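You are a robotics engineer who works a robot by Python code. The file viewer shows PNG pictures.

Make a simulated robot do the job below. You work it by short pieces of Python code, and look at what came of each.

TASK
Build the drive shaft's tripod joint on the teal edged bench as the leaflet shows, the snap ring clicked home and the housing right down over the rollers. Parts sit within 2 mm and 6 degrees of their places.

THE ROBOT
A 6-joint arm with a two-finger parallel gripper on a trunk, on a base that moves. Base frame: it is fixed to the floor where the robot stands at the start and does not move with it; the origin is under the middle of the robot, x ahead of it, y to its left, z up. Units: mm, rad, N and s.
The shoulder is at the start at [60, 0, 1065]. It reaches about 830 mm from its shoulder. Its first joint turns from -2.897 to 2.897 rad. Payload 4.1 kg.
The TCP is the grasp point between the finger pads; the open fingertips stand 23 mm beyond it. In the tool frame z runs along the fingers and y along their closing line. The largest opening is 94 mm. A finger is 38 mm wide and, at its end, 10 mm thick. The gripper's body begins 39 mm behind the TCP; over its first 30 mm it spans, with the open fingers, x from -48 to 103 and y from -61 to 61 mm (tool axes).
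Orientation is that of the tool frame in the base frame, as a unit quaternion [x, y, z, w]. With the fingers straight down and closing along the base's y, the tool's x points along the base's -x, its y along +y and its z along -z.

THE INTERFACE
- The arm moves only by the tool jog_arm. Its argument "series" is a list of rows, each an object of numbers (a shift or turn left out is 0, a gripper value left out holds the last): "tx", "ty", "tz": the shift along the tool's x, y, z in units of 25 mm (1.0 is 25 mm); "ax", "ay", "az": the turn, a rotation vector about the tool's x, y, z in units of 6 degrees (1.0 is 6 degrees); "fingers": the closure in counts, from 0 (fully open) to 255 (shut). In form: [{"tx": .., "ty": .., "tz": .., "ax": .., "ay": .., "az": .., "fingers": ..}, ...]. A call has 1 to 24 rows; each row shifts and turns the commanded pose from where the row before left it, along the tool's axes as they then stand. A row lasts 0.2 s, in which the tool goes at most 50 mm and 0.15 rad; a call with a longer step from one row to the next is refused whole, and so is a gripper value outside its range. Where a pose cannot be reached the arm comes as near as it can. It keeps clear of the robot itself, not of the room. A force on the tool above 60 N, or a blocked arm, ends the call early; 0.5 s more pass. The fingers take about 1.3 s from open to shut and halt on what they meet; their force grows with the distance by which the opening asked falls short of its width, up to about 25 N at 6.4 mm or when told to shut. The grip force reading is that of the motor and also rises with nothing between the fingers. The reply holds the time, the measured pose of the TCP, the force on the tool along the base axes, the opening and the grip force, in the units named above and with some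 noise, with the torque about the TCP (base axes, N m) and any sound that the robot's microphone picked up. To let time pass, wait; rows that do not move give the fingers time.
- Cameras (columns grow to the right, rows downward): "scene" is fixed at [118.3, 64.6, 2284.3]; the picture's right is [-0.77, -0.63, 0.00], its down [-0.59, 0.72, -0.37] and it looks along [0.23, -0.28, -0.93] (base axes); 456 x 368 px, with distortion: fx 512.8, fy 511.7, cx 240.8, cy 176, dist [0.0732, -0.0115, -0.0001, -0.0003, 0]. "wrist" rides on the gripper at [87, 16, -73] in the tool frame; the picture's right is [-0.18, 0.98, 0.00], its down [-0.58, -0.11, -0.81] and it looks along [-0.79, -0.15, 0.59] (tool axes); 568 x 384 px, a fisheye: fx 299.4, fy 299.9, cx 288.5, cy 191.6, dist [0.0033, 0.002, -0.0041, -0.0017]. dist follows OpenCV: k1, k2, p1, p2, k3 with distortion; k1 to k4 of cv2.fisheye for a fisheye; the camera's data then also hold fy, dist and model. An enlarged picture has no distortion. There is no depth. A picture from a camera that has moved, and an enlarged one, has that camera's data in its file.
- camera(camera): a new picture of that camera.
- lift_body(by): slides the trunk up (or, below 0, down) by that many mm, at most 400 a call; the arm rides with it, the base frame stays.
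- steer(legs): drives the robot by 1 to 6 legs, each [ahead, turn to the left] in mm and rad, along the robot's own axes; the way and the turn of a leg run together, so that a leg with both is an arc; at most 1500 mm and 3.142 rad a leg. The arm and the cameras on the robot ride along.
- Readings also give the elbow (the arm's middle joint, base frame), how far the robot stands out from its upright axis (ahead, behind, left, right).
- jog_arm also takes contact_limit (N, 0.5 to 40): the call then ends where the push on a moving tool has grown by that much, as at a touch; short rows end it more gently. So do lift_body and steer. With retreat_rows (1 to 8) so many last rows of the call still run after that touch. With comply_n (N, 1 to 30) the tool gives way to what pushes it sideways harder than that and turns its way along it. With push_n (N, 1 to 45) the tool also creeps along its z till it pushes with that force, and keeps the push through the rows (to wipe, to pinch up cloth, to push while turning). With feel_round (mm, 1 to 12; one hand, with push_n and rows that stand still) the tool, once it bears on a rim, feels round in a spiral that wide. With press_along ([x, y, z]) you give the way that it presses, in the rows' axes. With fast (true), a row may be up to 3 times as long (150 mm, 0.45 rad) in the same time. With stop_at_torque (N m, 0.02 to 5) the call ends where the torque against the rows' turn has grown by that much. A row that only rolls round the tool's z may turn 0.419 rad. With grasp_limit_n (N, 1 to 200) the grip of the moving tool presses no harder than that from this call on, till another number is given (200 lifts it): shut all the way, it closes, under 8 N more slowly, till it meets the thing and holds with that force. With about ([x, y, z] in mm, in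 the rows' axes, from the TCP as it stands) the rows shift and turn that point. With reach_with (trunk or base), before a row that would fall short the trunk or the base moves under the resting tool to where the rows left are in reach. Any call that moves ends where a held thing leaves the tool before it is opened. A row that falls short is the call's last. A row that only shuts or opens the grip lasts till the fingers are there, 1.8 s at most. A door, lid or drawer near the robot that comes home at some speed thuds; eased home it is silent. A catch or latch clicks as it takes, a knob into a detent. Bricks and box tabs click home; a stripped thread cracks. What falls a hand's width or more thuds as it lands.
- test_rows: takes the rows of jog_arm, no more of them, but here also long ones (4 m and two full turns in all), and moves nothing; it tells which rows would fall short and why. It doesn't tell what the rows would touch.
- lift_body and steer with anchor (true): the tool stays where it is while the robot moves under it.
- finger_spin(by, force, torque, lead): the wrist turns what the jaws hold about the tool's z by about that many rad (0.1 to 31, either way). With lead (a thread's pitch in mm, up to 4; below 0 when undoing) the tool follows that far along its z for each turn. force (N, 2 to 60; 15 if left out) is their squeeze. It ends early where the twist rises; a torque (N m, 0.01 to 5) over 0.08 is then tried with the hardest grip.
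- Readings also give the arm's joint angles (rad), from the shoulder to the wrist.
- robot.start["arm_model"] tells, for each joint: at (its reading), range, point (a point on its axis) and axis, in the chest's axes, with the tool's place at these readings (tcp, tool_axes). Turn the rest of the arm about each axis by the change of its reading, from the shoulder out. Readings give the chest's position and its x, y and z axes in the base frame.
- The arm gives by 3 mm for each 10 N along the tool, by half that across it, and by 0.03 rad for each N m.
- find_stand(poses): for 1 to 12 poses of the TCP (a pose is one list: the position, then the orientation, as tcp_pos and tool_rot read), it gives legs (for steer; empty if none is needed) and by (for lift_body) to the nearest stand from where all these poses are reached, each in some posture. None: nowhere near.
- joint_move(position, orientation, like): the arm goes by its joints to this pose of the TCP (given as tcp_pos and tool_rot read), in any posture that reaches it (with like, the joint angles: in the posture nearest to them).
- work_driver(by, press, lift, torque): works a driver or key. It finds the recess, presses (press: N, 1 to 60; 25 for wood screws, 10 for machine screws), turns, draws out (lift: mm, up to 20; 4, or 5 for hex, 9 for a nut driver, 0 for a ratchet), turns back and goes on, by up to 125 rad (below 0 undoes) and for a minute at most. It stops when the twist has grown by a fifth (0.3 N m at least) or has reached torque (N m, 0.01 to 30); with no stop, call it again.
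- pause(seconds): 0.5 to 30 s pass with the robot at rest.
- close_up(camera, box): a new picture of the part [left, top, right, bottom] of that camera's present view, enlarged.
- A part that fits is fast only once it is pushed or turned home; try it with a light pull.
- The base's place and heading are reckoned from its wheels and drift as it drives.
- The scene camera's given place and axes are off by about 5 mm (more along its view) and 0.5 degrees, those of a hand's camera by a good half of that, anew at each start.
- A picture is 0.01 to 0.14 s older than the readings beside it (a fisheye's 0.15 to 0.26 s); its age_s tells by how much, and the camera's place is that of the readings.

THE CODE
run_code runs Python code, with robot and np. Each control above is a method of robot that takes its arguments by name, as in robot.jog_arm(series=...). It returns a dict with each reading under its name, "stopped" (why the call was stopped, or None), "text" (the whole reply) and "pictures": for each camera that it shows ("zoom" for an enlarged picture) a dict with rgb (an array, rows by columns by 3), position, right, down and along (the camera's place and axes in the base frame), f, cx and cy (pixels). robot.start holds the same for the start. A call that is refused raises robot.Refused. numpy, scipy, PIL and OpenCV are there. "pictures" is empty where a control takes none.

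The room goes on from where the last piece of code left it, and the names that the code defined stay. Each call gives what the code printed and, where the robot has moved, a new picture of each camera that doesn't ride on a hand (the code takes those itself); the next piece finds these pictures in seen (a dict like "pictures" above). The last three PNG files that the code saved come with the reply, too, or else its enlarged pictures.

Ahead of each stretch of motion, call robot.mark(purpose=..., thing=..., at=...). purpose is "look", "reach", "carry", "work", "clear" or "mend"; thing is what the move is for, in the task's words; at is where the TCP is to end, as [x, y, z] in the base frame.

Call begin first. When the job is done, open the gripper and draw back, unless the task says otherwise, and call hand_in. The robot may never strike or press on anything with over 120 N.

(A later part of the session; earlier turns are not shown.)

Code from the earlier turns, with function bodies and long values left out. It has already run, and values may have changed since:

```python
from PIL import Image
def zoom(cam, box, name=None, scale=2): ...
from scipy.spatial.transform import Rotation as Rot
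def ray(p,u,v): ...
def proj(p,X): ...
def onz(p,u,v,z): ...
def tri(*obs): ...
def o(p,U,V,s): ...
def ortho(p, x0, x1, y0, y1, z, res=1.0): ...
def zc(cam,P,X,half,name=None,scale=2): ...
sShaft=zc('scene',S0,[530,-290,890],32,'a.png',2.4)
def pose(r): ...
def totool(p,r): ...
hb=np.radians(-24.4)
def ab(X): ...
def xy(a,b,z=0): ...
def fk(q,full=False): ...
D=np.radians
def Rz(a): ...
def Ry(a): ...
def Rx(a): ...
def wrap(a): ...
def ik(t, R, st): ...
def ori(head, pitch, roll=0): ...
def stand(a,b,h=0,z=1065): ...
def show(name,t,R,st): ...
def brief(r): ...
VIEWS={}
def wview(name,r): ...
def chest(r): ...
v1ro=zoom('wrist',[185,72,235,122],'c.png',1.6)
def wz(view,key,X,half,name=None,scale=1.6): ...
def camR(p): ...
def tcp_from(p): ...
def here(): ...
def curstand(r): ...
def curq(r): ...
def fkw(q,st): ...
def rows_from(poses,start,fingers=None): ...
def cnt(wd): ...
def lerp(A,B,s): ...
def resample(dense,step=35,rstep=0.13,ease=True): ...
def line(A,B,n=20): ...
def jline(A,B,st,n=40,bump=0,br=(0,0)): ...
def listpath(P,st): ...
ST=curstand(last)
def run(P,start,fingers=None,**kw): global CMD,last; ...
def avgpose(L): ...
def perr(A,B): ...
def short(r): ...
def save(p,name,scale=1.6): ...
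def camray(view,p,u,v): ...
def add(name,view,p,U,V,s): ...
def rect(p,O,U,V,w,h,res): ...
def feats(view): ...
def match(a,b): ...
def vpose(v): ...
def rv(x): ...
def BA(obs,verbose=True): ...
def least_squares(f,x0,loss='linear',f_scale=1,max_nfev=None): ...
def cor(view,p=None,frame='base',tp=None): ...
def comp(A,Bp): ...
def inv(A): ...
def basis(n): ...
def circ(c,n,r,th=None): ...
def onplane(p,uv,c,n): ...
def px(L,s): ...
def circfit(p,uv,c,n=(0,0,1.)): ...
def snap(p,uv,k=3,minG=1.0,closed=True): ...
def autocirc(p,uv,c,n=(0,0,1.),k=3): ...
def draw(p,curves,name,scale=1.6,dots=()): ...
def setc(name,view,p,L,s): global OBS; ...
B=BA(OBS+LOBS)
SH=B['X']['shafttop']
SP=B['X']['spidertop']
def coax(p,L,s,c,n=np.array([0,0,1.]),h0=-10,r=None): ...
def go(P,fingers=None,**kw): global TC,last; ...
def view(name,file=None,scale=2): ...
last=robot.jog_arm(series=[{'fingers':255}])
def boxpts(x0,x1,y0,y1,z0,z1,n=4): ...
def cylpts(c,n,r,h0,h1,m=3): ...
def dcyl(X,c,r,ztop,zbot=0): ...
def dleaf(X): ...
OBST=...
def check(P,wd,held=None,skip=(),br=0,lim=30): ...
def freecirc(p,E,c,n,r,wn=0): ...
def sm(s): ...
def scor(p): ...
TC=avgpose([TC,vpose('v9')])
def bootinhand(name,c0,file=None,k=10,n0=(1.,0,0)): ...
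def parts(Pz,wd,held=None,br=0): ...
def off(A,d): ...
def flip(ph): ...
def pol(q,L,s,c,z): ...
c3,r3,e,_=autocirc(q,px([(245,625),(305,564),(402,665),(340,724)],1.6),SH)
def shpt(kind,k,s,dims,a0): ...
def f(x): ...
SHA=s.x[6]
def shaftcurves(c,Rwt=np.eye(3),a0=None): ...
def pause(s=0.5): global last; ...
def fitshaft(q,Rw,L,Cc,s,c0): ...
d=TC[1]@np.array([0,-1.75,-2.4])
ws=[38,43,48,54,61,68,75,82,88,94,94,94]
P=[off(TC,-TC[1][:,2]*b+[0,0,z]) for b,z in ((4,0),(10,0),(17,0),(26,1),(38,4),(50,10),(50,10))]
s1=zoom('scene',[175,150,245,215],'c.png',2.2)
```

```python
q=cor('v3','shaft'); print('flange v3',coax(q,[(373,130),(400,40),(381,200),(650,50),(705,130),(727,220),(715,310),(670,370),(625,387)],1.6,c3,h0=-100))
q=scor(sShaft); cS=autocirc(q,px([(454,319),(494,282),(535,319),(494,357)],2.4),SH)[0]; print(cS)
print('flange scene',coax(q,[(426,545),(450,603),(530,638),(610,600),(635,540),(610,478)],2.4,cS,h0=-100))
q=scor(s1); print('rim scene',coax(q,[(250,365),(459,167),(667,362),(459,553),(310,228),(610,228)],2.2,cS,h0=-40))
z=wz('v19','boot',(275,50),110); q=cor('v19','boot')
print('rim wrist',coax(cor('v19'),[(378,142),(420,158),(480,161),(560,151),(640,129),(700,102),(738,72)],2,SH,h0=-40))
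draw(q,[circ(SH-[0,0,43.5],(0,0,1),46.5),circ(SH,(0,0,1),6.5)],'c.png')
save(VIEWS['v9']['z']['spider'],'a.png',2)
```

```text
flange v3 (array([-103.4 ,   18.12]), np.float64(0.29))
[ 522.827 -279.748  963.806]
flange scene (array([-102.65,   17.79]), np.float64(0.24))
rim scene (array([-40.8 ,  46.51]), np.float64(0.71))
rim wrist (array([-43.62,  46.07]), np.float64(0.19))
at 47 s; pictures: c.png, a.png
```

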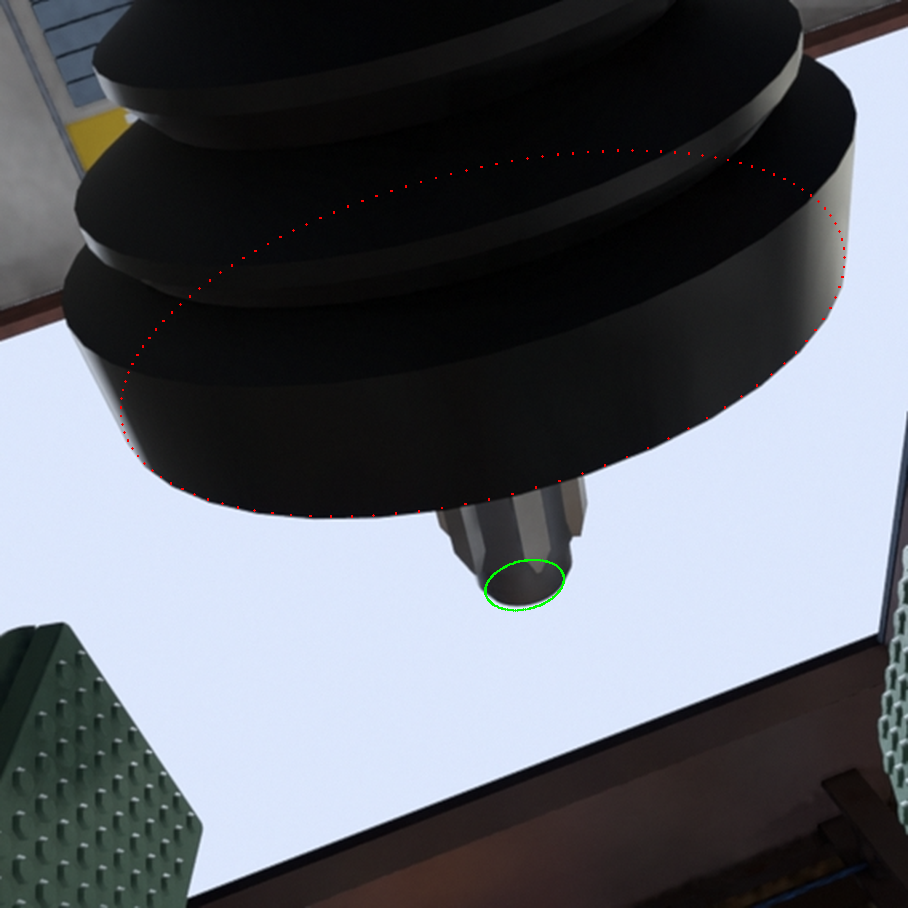

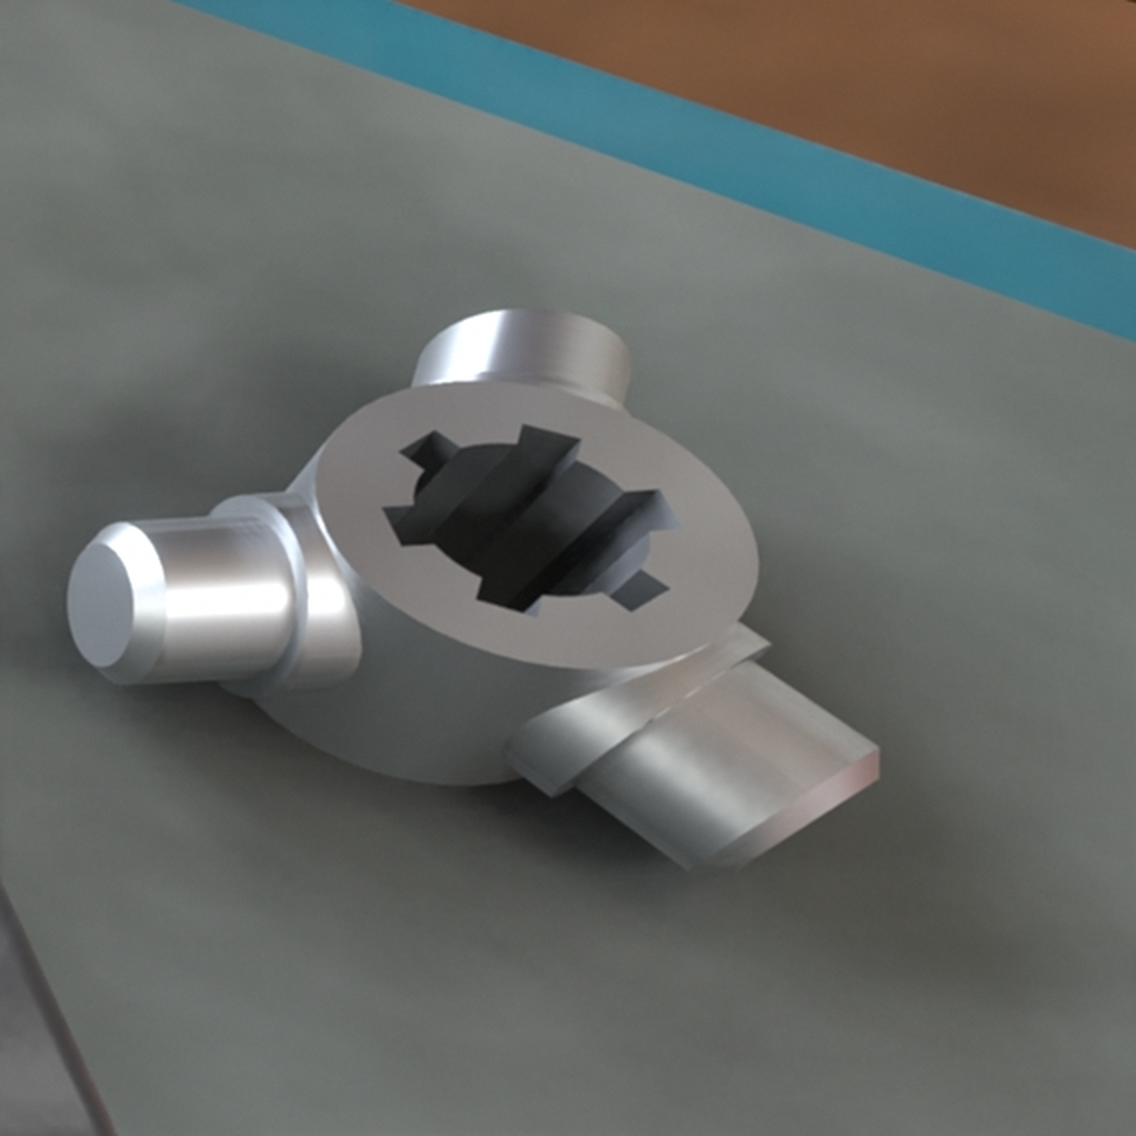

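```python
OBST['boot']=lambda X:dcyl(X,SH,46.5,920.6,880)
q=cor('v9','spider')
c9,r9,e,_=autocirc(q,px([(316,480),(470,382),(759,560),(600,667),(400,610),(660,430)],2),SP); print(c9,2*r9,e)
G=np.array([onz(*o(q,U,V,2),SP[2])-c9 for U,V in [(525,424),(581,439),(658,489),(681,525),(670,588),(631,612),(533,615),(476,598),(402,546),(382,507),(398,452),(434,430)]])
M=(G[::2]+G[1::2])/2; print(np.linalg.norm(M,axis=1),np.degrees(np.arctan2(M[:,1],M[:,0])),np.linalg.norm(G[::2]-G[1::2],axis=1))
SPA=np.angle(np.mean(np.exp(6j*np.arctan2(M[:,1],M[:,0]))))/6; print(np.degrees(SPA))
print('bore',coax(q,[(415,490),(480,444),(600,473),(650,550),(580,596),(450,560)],2,c9,h0=0))
print('base',coax(q,[(270,714),(350,762),(460,785),(520,780)],2,c9,h0=-22,r=r9))
nT=np.array([np.cos(SPA+D(120)),np.sin(SPA+D(120)),0]); cc=c9-[0,0,11]
print('end',coax(q,[(68,600),(100,542),(133,600),(105,667)],2,cc,nT,34),'cham',coax(q,[(122,521),(155,550),(165,610),(125,684)],2,cc,nT,33),'shoulder',coax(q,[(250,495),(290,530),(306,600),(290,675)],2,cc,nT,20))
# roller
q=cor('v4','shaft'); cA_=B['X']['rollerA(near edge)']
cr,rr,e=circfit(q,px([(46,385),(90,308),(170,281),(215,291),(70,440),(130,464),(200,450),(245,413)],1.6),cA_); print('roller top',cr,2*rr,e)
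print('cham',coax(q,[(77,385),(110,326),(165,306),(140,436),(200,419)],1.6,cr,h0=0),'bore',coax(q,[(93,385),(120,339),(170,321),(210,332)],1.6,cr,h0=-1),'bore bottom',coax(q,[(146,425),(165,392),(215,371)],1.6,cr,h0=-10,r=8.3))
q=cor('v1',v1ro); cr,rr,e,_=autocirc(q,px([(376,475),(450,420),(560,515),(485,573)],1.6),B['X']['rollC']); print('rollC',cr,2*rr)
draw(q,[circ(cr,(0,0,1),rr),circ(cr-[0,0,6],(0,0,1),15.5),circ(cr-[0,0,12],(0,0,1),rr),circ(cr-[0,0,10.5],(0,0,1),8.3)],'a.png',2.4)
q=cor('v5','plate'); cr,rr,e,_=autocirc(q,px([(130,700),(170,645),(235,615),(249,630),(200,690),(145,714)],2),cA_); print(cr,2*rr)
draw(q,[circ(cr,(0,0,1),rr),circ(cr-[0,0,6],(0,0,1),15.5),circ(cr-[0,0,12],(0,0,1),rr)],'b.png',6); Image.open('b.png').crop((300,1700,1100,2350)).save('b.png')
for da,zc_ in ((0,1066),(0,1150),(50,1130),(70,1130)):
    st=(ST[0]+da*np.cos(ST[2]),ST[1]+da*np.sin(ST[2]),ST[2],zc_); print('stand',da,zc_)
    def sh(n,t,R):
        s=ik(t,R,st); print('  ',n,(np.degrees(s[0][0]).round(0).astype(int).tolist(),round(np.degrees(s[0][1]))) if s else None)
    for tl in (0,5,15):
        R=ori(SPA+D(150),D(90+tl)); sh(f'spider {tl}',SP-[0,0,11]-14*R[:,2],R)
    R=ori(SHA+D(150),D(90)); sh('shaft',SH-[0,0,5],R)
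    for tr in (-60,60):
        for p in (0,10,20,30):
            a=SHA+D(tr); R=ori(a+np.pi,D(p)); sh(f'roller {tr} p{p}',SH+[45*np.cos(a),45*np.sin(a),-19]-17*R[:,2],R)
```

```text
[ 675.251 -698.035  843.806] 33.963323911831154 0.0605923152317267
[11.521 11.48  11.574 11.313 11.373 11.569] [ -10.518  -69.371 -130.079  169.399  109.368   49.697] [4.448 4.264 4.651 4.364 4.686 4.585]
-10.250943456649285
bore (array([-0.04,  9.08]), np.float64(0.13))
base (array([-21.51,  20.  ]), np.float64(0.2))
end (array([32.53,  6.43]), np.float64(0.27)) cham (array([30.59,  8.39]), np.float64(0.34)) shoulder (array([19.67, 10.65]), np.float64(0.14))
roller top [ 451.01  -150.646  832.284] 27.18153255976658 0.020333386455456015
cham (array([0.09, 9.63]), np.float64(0.2)) bore (array([-1.48,  8.77]), np.float64(0.04)) bore bottom (array([-10.6,  20. ]), np.float64(0.13))
rollC [ 327.468 -658.51   833.989] 27.178894759051566
[ 451.581 -150.331  832.284] 27.347573243091038
stand 0 1066
   spider 0 None
   spider 5 None
   spider 15 ([20, 76, 35, 1, 54, -4], 33)
   shaft ([-15, 11, 127, 0, 41, 14], 20)
   roller -60 p0 ([3, 63, 76, 33, 126, 21], -11)
   roller -60 p10 ([3, 58, 79, 30, 118, 20], -3)
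   roller -60 p20 ([2, 53, 83, 27, 110, 20], 5)
   roller -60 p30 ([2, 47, 87, 24, 102, 20], 13)
   roller 60 p0 ([-45, 53, 98, -50, 109, -22], 6)
   roller 60 p10 ([-44, 48, 100, -47, 102, -23], 13)
   roller 60 p20 ([-44, 43, 103, -44, 94, -24], 21)
   roller 60 p30 ([-42, 38, 106, -40, 87, -26], 28)
stand 0 1150
   spider 0 None
   spider 5 None
   spider 15 ([20, 93, 17, 1, 55, -4], 15)
   shaft ([-15, 24, 129, 0, 27, 14], 18)
   roller -60 p0 ([3, 76, 67, 32, 123, 19], -8)
   roller -60 p10 ([3, 70, 72, 29, 114, 17], 1)
   roller -60 p20 ([2, 64, 78, 26, 104, 17], 11)
   roller -60 p30 ([2, 58, 84, 24, 95, 17], 20)
   roller 60 p0 ([-45, 67, 90, -48, 106, -17], 9)
   roller 60 p10 ([-44, 61, 94, -46, 97, -18], 18)
   roller 60 p20 ([-44, 55, 99, -44, 89, -19], 26)
   roller 60 p30 ([-42, 50, 103, -41, 80, -20], 35)
stand 50 1130
   spider 0 ([21, 87, 23, 0, 69, -5], 21)
   spider 5 ([21, 79, 41, 0, 56, -5], 39)
   spider 15 ([21, 71, 58, 2, 36, -7], 47)
   shaft ([-17, 15, 139, 0, 26, 17], 8)
   roller -60 p0 ([3, 66, 85, 29, 116, 13], -1)
   roller -60 p10 ([3, 61, 89, 27, 107, 13], 8)
   roller -60 p20 ([3, 55, 94, 25, 98, 14], 17)
   roller -60 p30 ([2, 49, 99, 23, 89, 14], 26)
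   roller 60 p0 ([-49, 60, 101, -43, 104, -13], 11)
   roller 60 p10 ([-49, 55, 104, -41, 96, -14], 19)
   roller 60 p20 ([-48, 49, 108, -39, 87, -15], 28)
   roller 60 p30 ([-47, 43, 112, -38, 79, -17], 35)
stand 70 1130
   spider 0 ([22, 78, 42, 0, 60, -5], 40)
   spider 5 ([22, 73, 52, 1, 50, -6], 45)
   spider 15 ([22, 67, 66, 3, 32, -8], 51)
   shaft ([-19, 13, 142, 0, 25, 18], 5)
   roller -60 p0 ([3, 64, 91, 28, 113, 12], 2)
   roller -60 p10 ([3, 59, 94, 26, 104, 12], 11)
   roller -60 p20 ([3, 53, 99, 25, 96, 12], 19)
   roller -60 p30 ([2, 47, 104, 23, 87, 13], 28)
   roller 60 p0 ([-51, 60, 104, -41, 103, -11], 12)
   roller 60 p10 ([-51, 54, 107, -39, 95, -12], 20)
   roller 60 p20 ([-50, 48, 111, -38, 86, -13], 29)
   roller 60 p30 ([-49, 42, 115, -36, 78, -15], 32)
at 47 s; pictures: a.png, b.png
```

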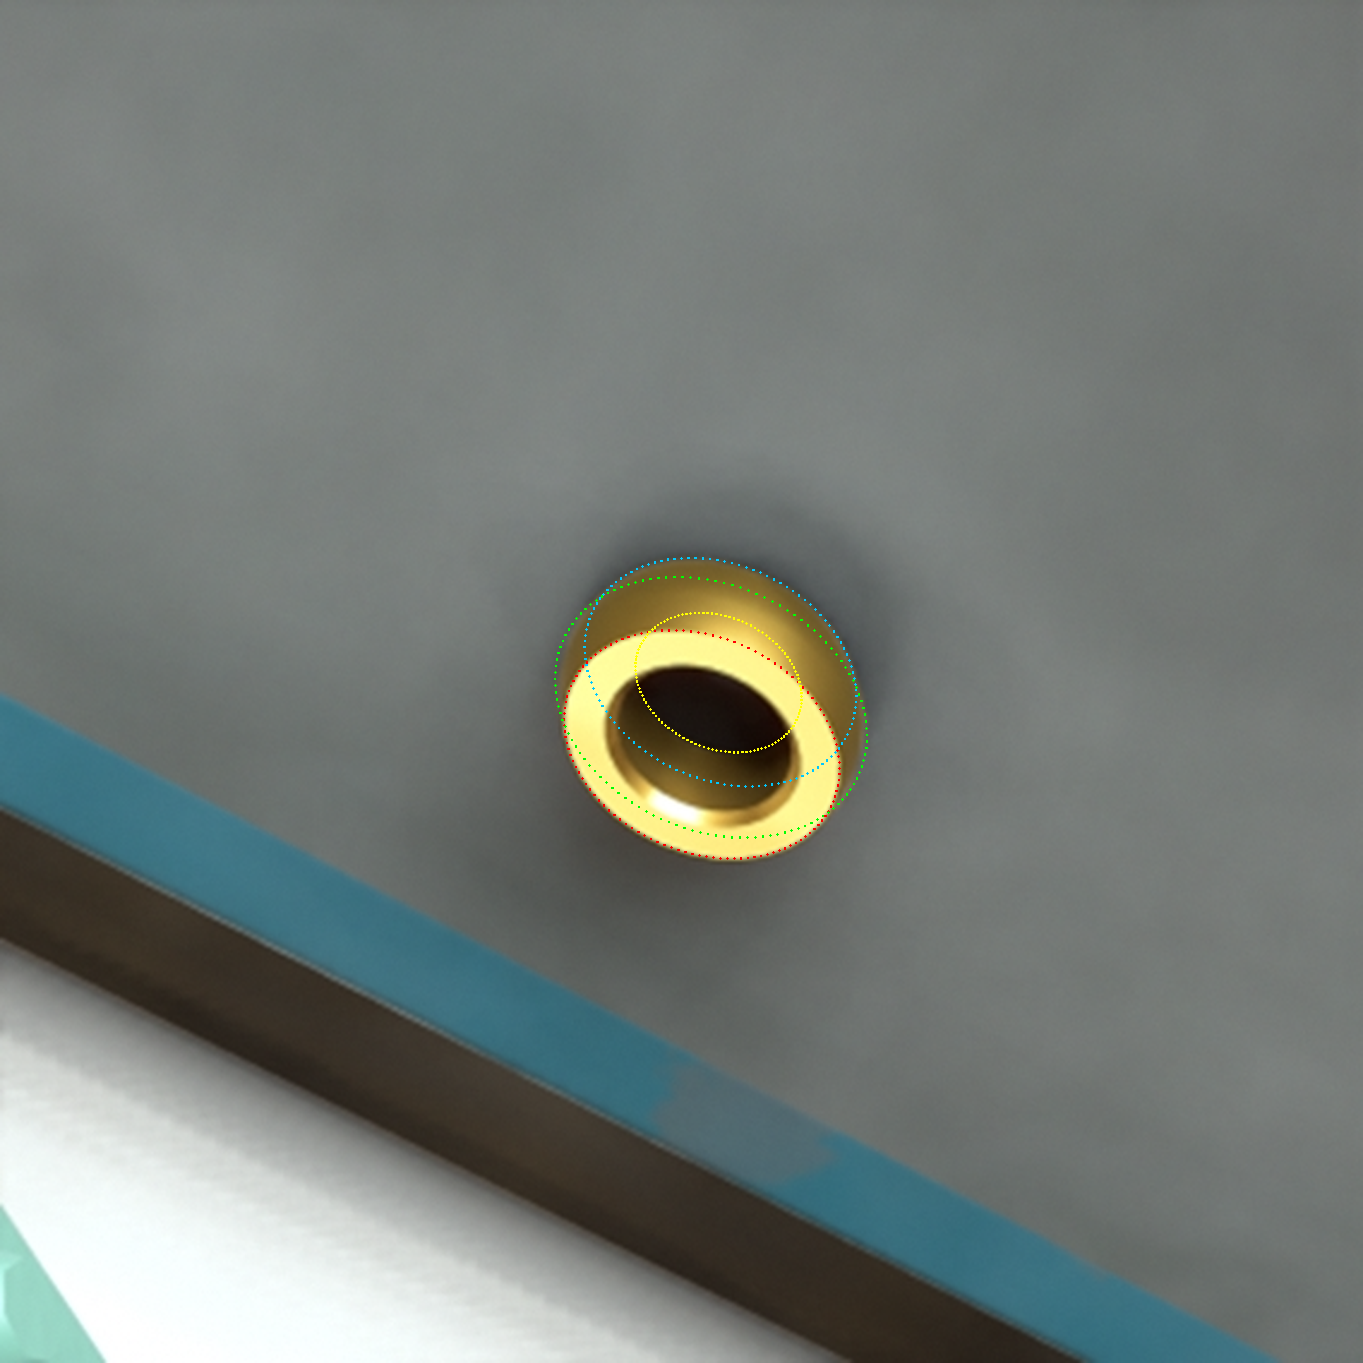

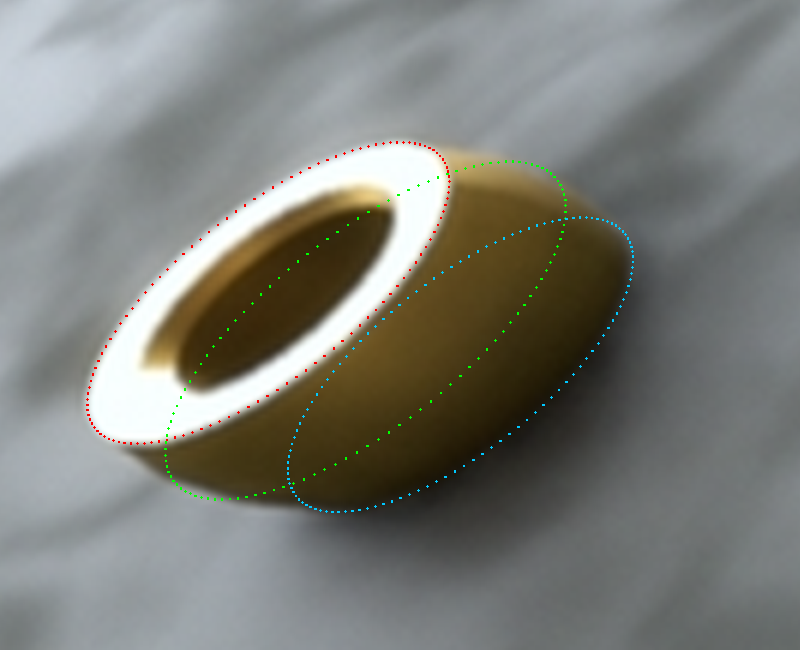

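```python
ZB=820.6
Rsp=ori(SPA+D(150),D(90))
Gsp=(np.r_[SP[:2],ZB+2+23]-6.5*Rsp[:,1],Rsp)
robot.mark(purpose='reach',thing='spider',at=Gsp[0].round(0).tolist())
z0=last['chest position'][2]
last=robot.lift_body(by=64); short(last)
ST=curstand(last); TC=off(TC,[0,0,ST[3]-z0]); print(perr(avgpose([here(),pose(last)]),TC))
fw=np.array([np.cos(ST[2]),np.sin(ST[2]),0])
Pre=(Gsp[0]+[0,0,65]-55*fw+25*Rsp[:,0],Rsp)
dn=jline(TC,Pre,ST,n=60,bump=10)
P=resample(dn,step=35,rstep=0.148); check(P,94,lim=60); listpath(P[::3]+P[-1:],ST)
print(robot.test_rows(series=rows_from(P[::2]+[P[-1]],TC))['text'])
```

```text
time: 48.0 | tcp_pos: [519.2, -344.1, 1011.1] | tool_rot: [-0.483, 0.518, 0.48, 0.517] | ft_force: [0.1, -0.2, 0.5] | moment: [0.0, 0.01, 0.01] | width: 93.5 | gripper_force: 0.1 | joint angles: [0.321, 0.881, 0.0, 1.82, 0.953, 1.829, -2.789] | trunk travel left (down, up): [-559.0, 31.0] | chest position: [124.7, -202.0, 1129.7] | stops so far: 1
(array([-0.41, -0.22, -1.34]), array([-0.29, -0.12,  0.19]))
rows 21 joint margin 10.9 {('finger', 'bench'): (40.5, 14), ('finger', 'shaft'): (58.9, 0), ('finger', 'boot'): (49.7, 2), ('cam', 'housing'): (49.1, 1)}
tcp [ 618. -102. 1007.] wr [ 681. -268. 1013.] cam [ 625. -187.  916.] ([18, 51, 103, 54, 104, -156], 11)
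tcp [ 639. -127.  980.] wr [ 711. -282. 1024.] cam [ 628. -236.  923.] ([19, 52, 96, 46, 98, -133], 17)
tcp [ 665. -158.  954.] wr [ 739. -296. 1036.] cam [ 638. -279.  943.] ([19, 54, 88, 37, 91, -109], 24)
tcp [ 696. -196.  932.] wr [ 764. -310. 1048.] cam [ 651. -306.  968.] ([20, 57, 80, 29, 85, -86], 30)
tcp [ 731. -238.  915.] wr [ 786. -324. 1060.] cam [ 668. -316.  989.] ([21, 59, 72, 21, 78, -63], 37)
tcp [ 769. -284.  906.] wr [ 805. -337. 1071.] cam [ 690. -316.  997.] ([21, 62, 64, 12, 72, -40], 43)
tcp [ 809. -331.  906.] wr [ 822. -349. 1082.] cam [ 722. -312.  993.] ([22, 65, 56, 4, 65, -17], 50)
tcp [ 829. -355.  911.] wr [ 829. -355. 1088.] cam [ 742. -311.  989.] ([22, 67, 52, 0, 61, -5], 50)
every row is in reach
at 48 s; pictures: scene
```

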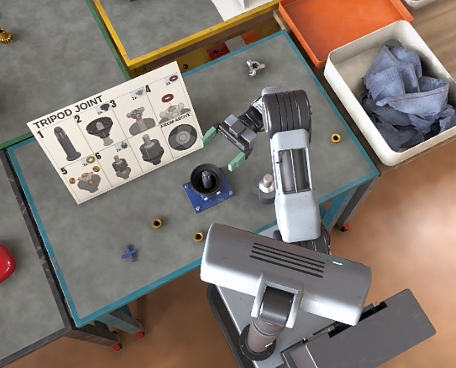

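```python
dn=jline(TC,Pre,ST,n=60,bump=25)
P=resample(dn,step=35,rstep=0.148)
go(P,fingers=[0]*4+[cnt(76)]*(len(P)-4))
cp0,cA0=chest(last)
last=robot.steer(legs=[[55,0]]); short(last)
cp1,cA1=chest(last); ST=curstand(last)
TC=comp((cp1,cA1.T),comp(inv((cp0,cA0.T)),TC)); TC=(TC[0],Rot.from_matrix(TC[1]).as_matrix())
print(ab(cp1),np.degrees(ST[2]-hb))
view('v20','b.png')
wz('v20','spider',proj(cor('v20'),SP-[0,0,8])[0],62)
q=cor('v20','spider'); draw(q,[circ(SP,(0,0,1),17.5)],'a.png',2)
```

```text
time: 52.6 | tcp_pos: [607.6, -666.3, 910.5] | tool_rot: [0.344, 0.939, -0.003, 0.0] | ft_force: [0.1, -0.3, -0.3] | moment: [-0.01, 0.02, 0.0] | width: 75.6 | gripper_force: 0.1 | joint angles: [0.38, 1.166, 0.0, 0.911, -0.005, 1.061, -0.091] | joints allow a turn about the tool's z of: [2.967, -2.793] | trunk travel left (down, up): [-559.0, 31.0] | chest position: [124.8, -202.2, 1129.7] | stops so far: 1
time: 53.6 | tcp_pos: [659.3, -686.7, 911.3] | tool_rot: [0.342, 0.94, -0.003, 0.001] | ft_force: [-1.1, 0.0, 0.4] | moment: [-0.01, 0.02, 0.0] | width: 75.6 | gripper_force: 0.1 | joint angles: [0.38, 1.168, 0.0, 0.909, -0.007, 1.063, -0.093] | trunk travel left (down, up): [-560.0, 30.0] | chest position: [175.2, -222.8, 1129.4] | stops so far: 1
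[ 251.591 -130.524 1129.4  ] 0.7161632947545936
v20 meas-cmd [ 0.11 -1.58  0.26] [-0.35  0.11  0.1 ]
at 54 s; pictures: scene, b.png, a.png
```

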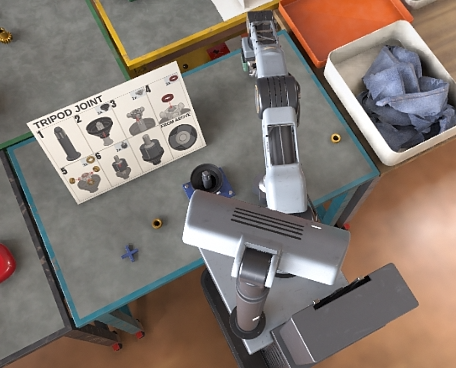

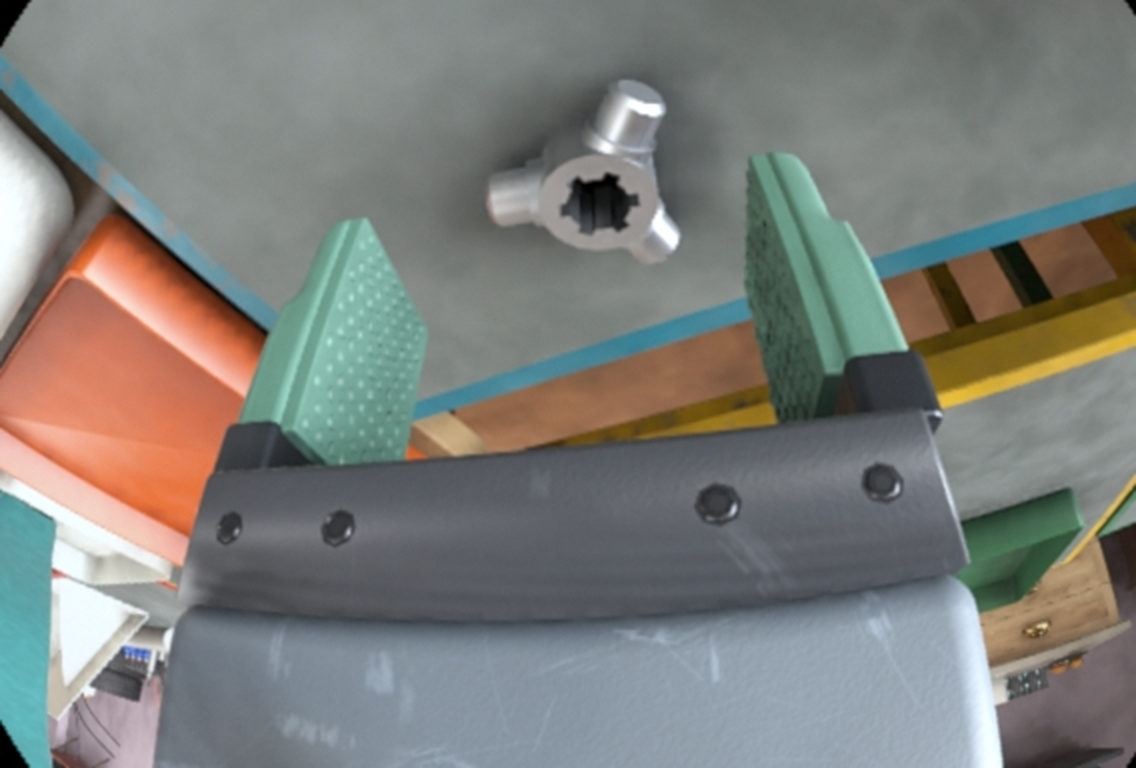

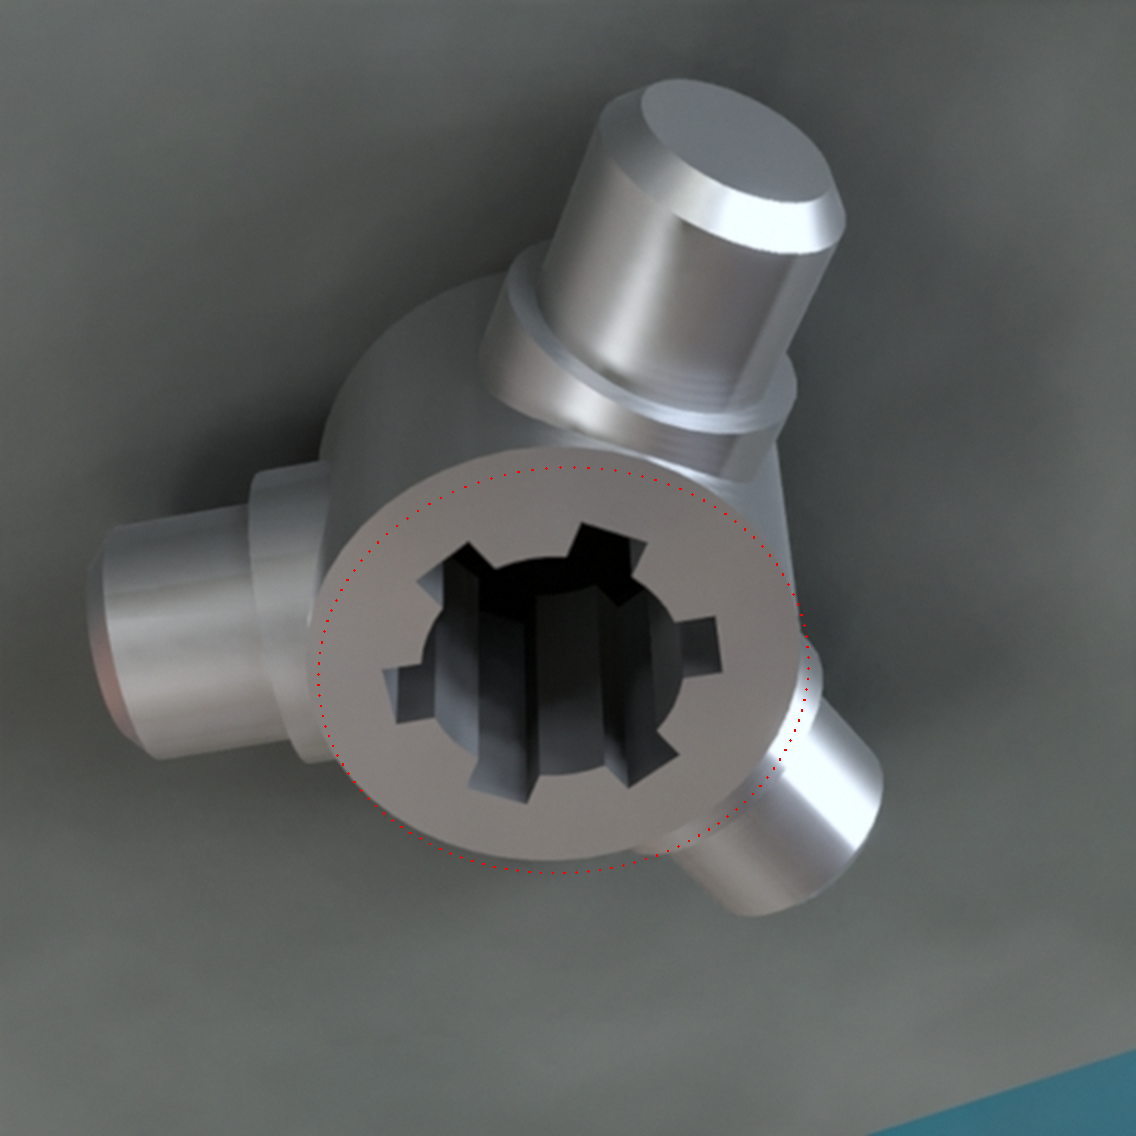

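```python
c20,r20,e,E=autocirc(q,px([(307,680),(560,446),(802,650),(550,861),(380,510),(740,790)],2),SP); print(c20,2*r20,e)
GR=[(582,521),(648,542),(716,616),(723,671),(680,754),(630,788),(527,804),(468,786),(396,724),(381,670),(416,581),(469,541)]
def grooves(q,L,s,c,n=np.array([0,0,1.])):
    G=onplane(q,px(L,s),c,n); cc=G.mean(0); G=G-cc; M=(G[::2]+G[1::2])/2
    a=np.angle(np.mean(np.exp(6j*np.arctan2(M[:,1],M[:,0]))))/6
    print('grooves c',cc,'r',np.linalg.norm(M,axis=1).mean().round(2),'w',np.linalg.norm(G[::2]-G[1::2],axis=1).mean().round(2),'ang',np.degrees(a).round(2)); return cc,a
_,a20=grooves(q,GR,2,c20)
nT=np.array([np.cos(a20+D(120)),np.sin(a20+D(120)),0]); cc=c20-[0,0,11]
print('bore',coax(q,[(421,660),(540,557),(683,660),(560,775),(445,735),(660,595)],2,c20,h0=0))
print('base',coax(q,[(322,450),(350,370),(420,302),(500,272)],2,c20,h0=-22,r=r20))
print('end',coax(q,[(641,108),(680,79),(770,110),(832,180),(795,203),(700,175)],2,cc,nT,34),'cham',coax(q,[(600,125),(630,180),(700,230),(790,253),(845,222)],2,cc,nT,33),'shoulder',coax(q,[(509,285),(540,345),(620,402),(725,433),(797,385)],2,cc,nT,20))
SPn=(c20+SP)/2
Rsp=ori(a20+D(150),D(90))
Gsp=(np.r_[SPn[:2],ZB+2+23]-6.5*Rsp[:,1],Rsp)
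# fold the steady offset between command and measurement into the tracked pose
TC=avgpose([TC,vpose('v20'),vpose('v20')])
A1=off(Gsp,[0,0,28]); A2=off(Gsp,[0,0,8])
P=resample(line(TC,A1)+line(A1,A2),step=18); listpath([A1,Gsp],ST)
go(P+[A2,A2])
view('v21'); wz('v21','spider',proj(cor('v21',None,'tool'),[0,4,15])[0],110)
q=cor('v21','spider','tool'); t,R=vpose('v21'); c0=R.T@(SPn-t); nz=R.T@[0,0,1.]
def trackcirc(q,c,n,r,ks=(12,5,2),wn=(20,5,0)):
    c=np.array(c,float); n=np.array(n,float)
    for kk,w_ in zip(ks,wn):
        E=snap(q,proj(q,circ(c,n,r)),kk); c,n,e=freecirc(q,E,c,n,r,wn=w_)
    print('circle',c,n,round(e,3),len(E)); return c,n
print(c0,nz); ch,nh=trackcirc(q,c0,nz,17.5)
draw(q,[circ(ch,nh,17.5)],'a.png',2)
```

```text
[ 680.258 -698.08   843.806] 35.132842369914336 0.029073055515176804
grooves c [ 680.325 -698.046  843.806] r 11.91 w 4.77 ang -9.28
bore (array([0.01, 9.42]), np.float64(0.19))
base (array([-21.99,  20.  ]), np.float64(0.24))
end (array([33.57,  6.53]), np.float64(0.14)) cham (array([31.55,  8.47]), np.float64(0.14)) shoulder (array([20.25, 10.49]), np.float64(0.19))
tcp [ 907. -361.  874.] wr [ 907. -361. 1051.] cam [ 820. -319.  952.] ([22, 80, 32, 0, 67, -6], 30)
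tcp [ 907. -361.  846.] wr [ 907. -361. 1023.] cam [ 820. -319.  924.] ([22, 85, 28, 0, 67, -6], 26)
time: 55.0 | tcp_pos: [676.6, -703.0, 852.3] | tool_rot: [0.338, 0.941, -0.003, -0.001] | ft_force: [-0.9, -0.6, 0.0] | mean force: [-0.38, -0.38, 0.06] | moment: [-0.01, -0.02, -0.02] | width: 75.6 | gripper_force: 0.0 | joint angles: [0.38, 1.452, 0.0, 0.529, -0.005, 1.159, -0.101] | joints allow a turn about the tool's z of: [2.967, -2.793] | trunk travel left (down, up): [-560.0, 30.0] | chest position: [174.3, -223.3, 1130.2] | stops so far: 1
v21 meas-cmd [-0.23  0.46 -0.8 ] [-0.26  0.24 -0.26]
[-0.444  6.343  8.96 ] [ 0.    -0.006 -1.   ]
circle [-0.739  6.848  9.899] [-0.002 -0.005 -1.   ] 0.006 116
at 55 s; pictures: scene, a.png
```

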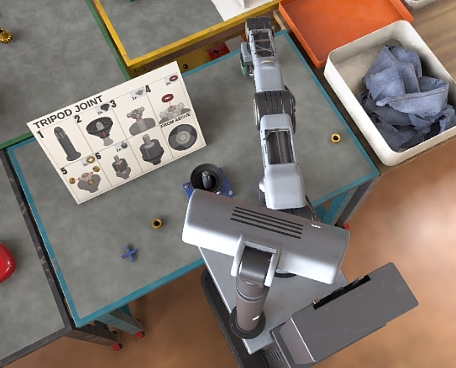

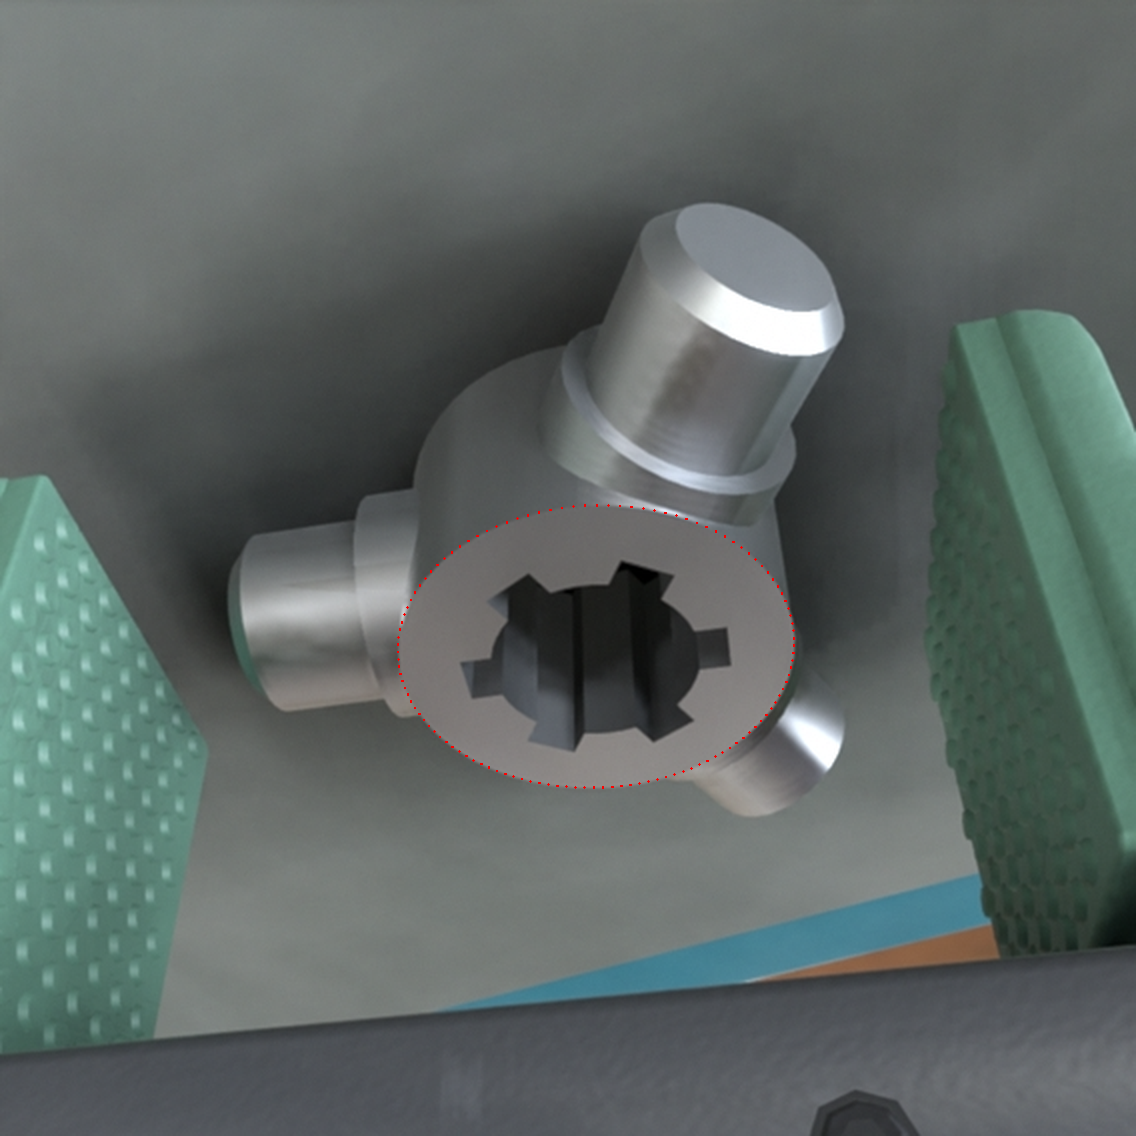

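```python
G=off(TC,TC[1]@np.array([-0.6,0.45,0])+[0,0,-7])
go([G,G,G],fingers=[cnt(62),cnt(62),255])
robot.mark(purpose='carry',thing='spider',at=(SH+[0,0,-5]).round(0).tolist())
ub=Rsp[:,0]
P=[off(G,[0,0,5]),off(G,[0,0,14]+2*ub),off(G,[0,0,22]+5*ub)]
go(P)
view('v22'); wz('v22','spider',proj(cor('v22',None,'tool'),[0,4,12])[0],95)
q=cor('v22','spider','tool'); ch,nh=trackcirc(q,[0,6.35,2.9],[0,0,-1],17.5)
draw(q,[circ(ch,nh,17.5)],'a.png',2)
```

```text
time: 56.6 | tcp_pos: [677.6, -703.2, 846.1] | tool_rot: [0.334, 0.943, -0.003, -0.001] | ft_force: [-0.3, 0.7, 0.0] | mean force: [-0.02, -0.03, 0.24] | moment: [-0.04, -0.02, -0.02] | width: 53.9 | gripper_force: 24.7 | joint angles: [0.38, 1.477, 0.0, 0.501, -0.005, 1.162, -0.112] | joints allow a turn about the tool's z of: [2.967, -2.793] | trunk travel left (down, up): [-560.0, 30.0] | chest position: [174.3, -223.3, 1130.2] | stops so far: 1
time: 57.7 | tcp_pos: [674.2, -701.7, 867.3] | tool_rot: [0.334, 0.943, -0.003, 0.0] | ft_force: [0.8, 0.6, -1.8] | moment: [-0.01, 0.05, 0.0] | width: 53.9 | gripper_force: 24.8 | joint angles: [0.38, 1.374, 0.0, 0.635, -0.005, 1.131, -0.11] | joints allow a turn about the tool's z of: [2.967, -2.793] | trunk travel left (down, up): [-560.0, 30.0] | chest position: [174.6, -223.6, 1130.2] | stops so far: 1
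v22 meas-cmd [ 0.47 -1.06 -0.79] [-0.31  0.18  0.26]
circle [-0.408  6.387  3.42 ] [-0.002 -0.005 -1.   ] 0.006 116
at 58 s; pictures: scene, a.png
```

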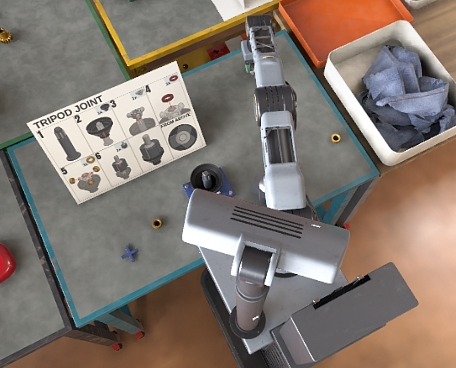

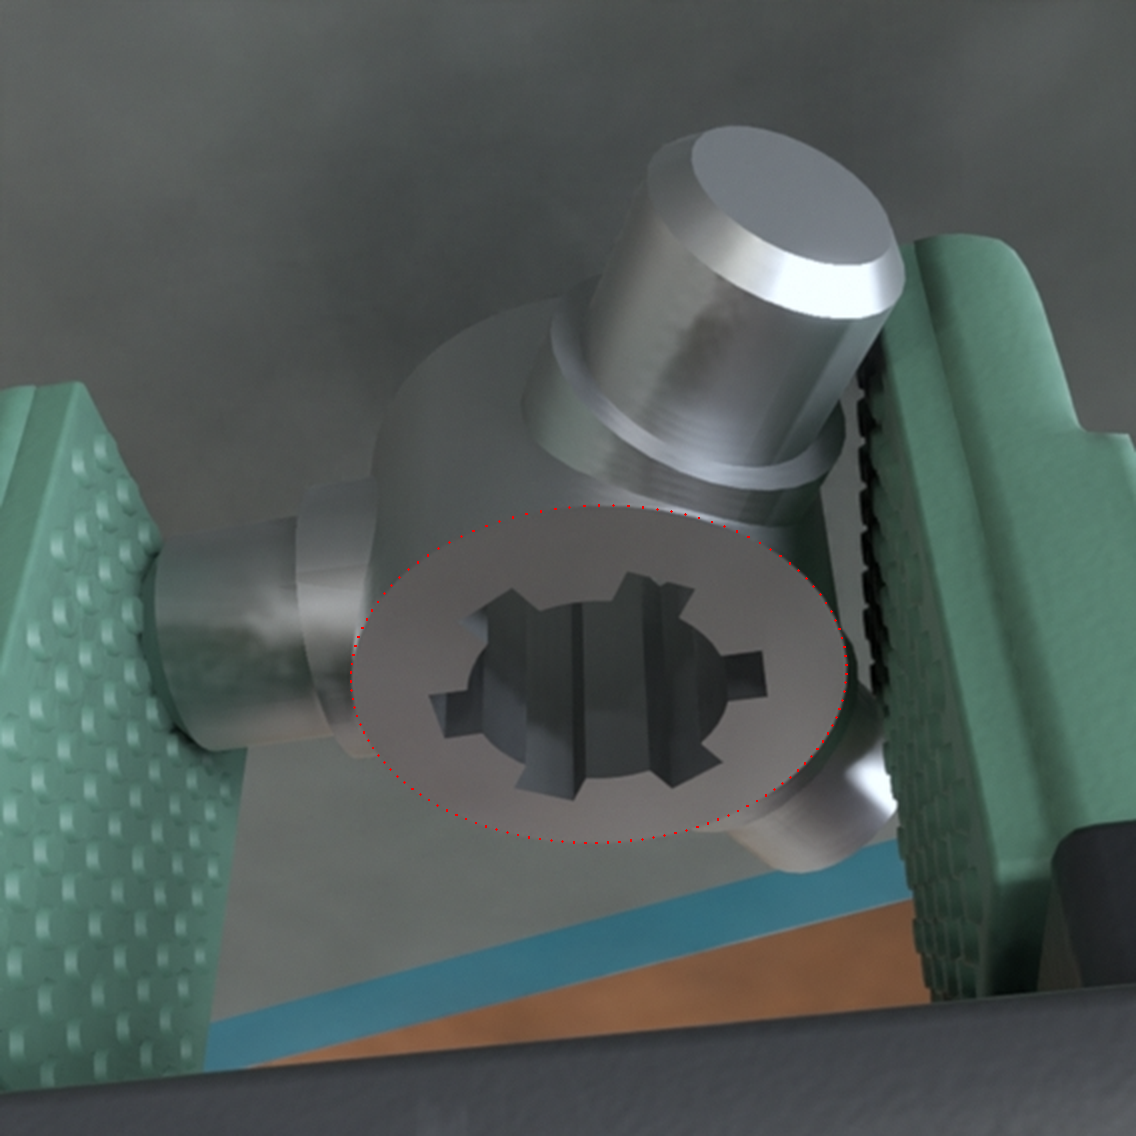

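```python
_,aH=grooves(q,[(627,571),(695,589),(762,650),(768,695),(723,762),(672,789),(574,801),(515,787),(443,739),(429,695),(466,620),(512,588)],2,ch,nh)
# tool x heading so that the trunnion on -y points along SHA-60
Rin=ori(SHA-D(60)-D(90),D(90))
def at(point_world,point_tool,R): return (np.array(point_world)-R@np.array(point_tool,float),R)
Ab=at(SH+[0,0,20],[-0.4,6.4,25.4],Rin)
dn=[]
for s in np.linspace(0,1,60):
    t,R=lerp(TC,Ab,s); t=t.copy(); t[2]=TC[0][2]+(Ab[0][2]-TC[0][2])*np.sin(min(s/0.7,1)*np.pi/2)+15*np.sin(np.pi*s); dn.append((t,R))
P=resample(dn,step=36); SPTS=cylpts([0,6.4,0],[0,0,1],34,3,25.5); check(P,54,SPTS,lim=50); listpath(P[-1:]+[off(Ab,[0,0,-50])],ST)
print(robot.test_rows(series=rows_from(P+[off(Ab,[0,0,-50])],TC))['text'])
```

```text
grooves c [-0.438  6.441  3.42 ] r 11.84 w 4.73 ang 29.32
rows 15 joint margin 9.6 {('finger', 'bench'): (36.0, 0), ('finger', 'shaft'): (24.2, 13), ('held', 'bench'): (33.5, 0), ('held', 'shaft'): (22.3, 13)}
tcp [ 597.  -42. 1009.] wr [ 597.  -42. 1186.] cam [ 536. -117. 1087.] ([-16, 6, 137, 0, 36, -44], 10)
tcp [597. -42. 959.] wr [ 597.  -42. 1136.] cam [ 536. -117. 1037.] ([-16, 15, 138, 0, 27, -44], 9)
every row is in reach
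at 58 s; pictures: scene
```

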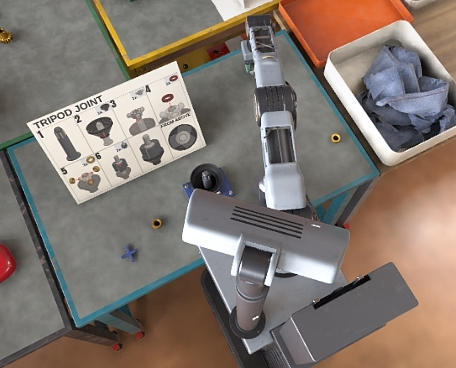

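```python
go(P+[Ab,Ab])
view('v23','b.png'); t,R=vpose('v23'); c0=R.T@(SH-t); print(c0)
wz('v23','shaft',proj(cor('v23',None,'tool'),c0+[0,0,14])[0],50)
wz('v23','spider',proj(cor('v23',None,'tool'),[0,4,12])[0],95)
ch,nh=trackcirc(cor('v23','spider','tool'),ch,nh,17.5)
q=cor('v23','shaft','tool'); draw(q,shaftcurves(c0,R),'a.png',2); save(q,'c.png',2)
```

```text
time: 61.2 | tcp_pos: [526.7, -287.4, 1009.2] | tool_rot: [-0.316, 0.949, 0.0, -0.003] | ft_force: [-0.4, 0.1, -1.8] | mean force: [-0.21, 0.78, -2.05] | moment: [-0.01, -0.01, 0.0] | width: 53.9 | gripper_force: 24.7 | joint angles: [-0.283, 0.113, 0.0, 2.396, 0.0, 0.637, -0.775] | joints allow a turn about the tool's z of: [3.665, -2.094] | trunk travel left (down, up): [-560.0, 30.0] | chest position: [174.5, -223.3, 1130.2] | stops so far: 1
v23 meas-cmd [ 0.46 -2.02 -0.32] [-0.06  0.28 -0.11]
[-1.432  8.197 45.09 ]
circle [-0.391  6.369  3.472] [-0.003 -0.005 -1.   ] 0.01 115
at 61 s; pictures: scene, b.png, a.png, c.png
```

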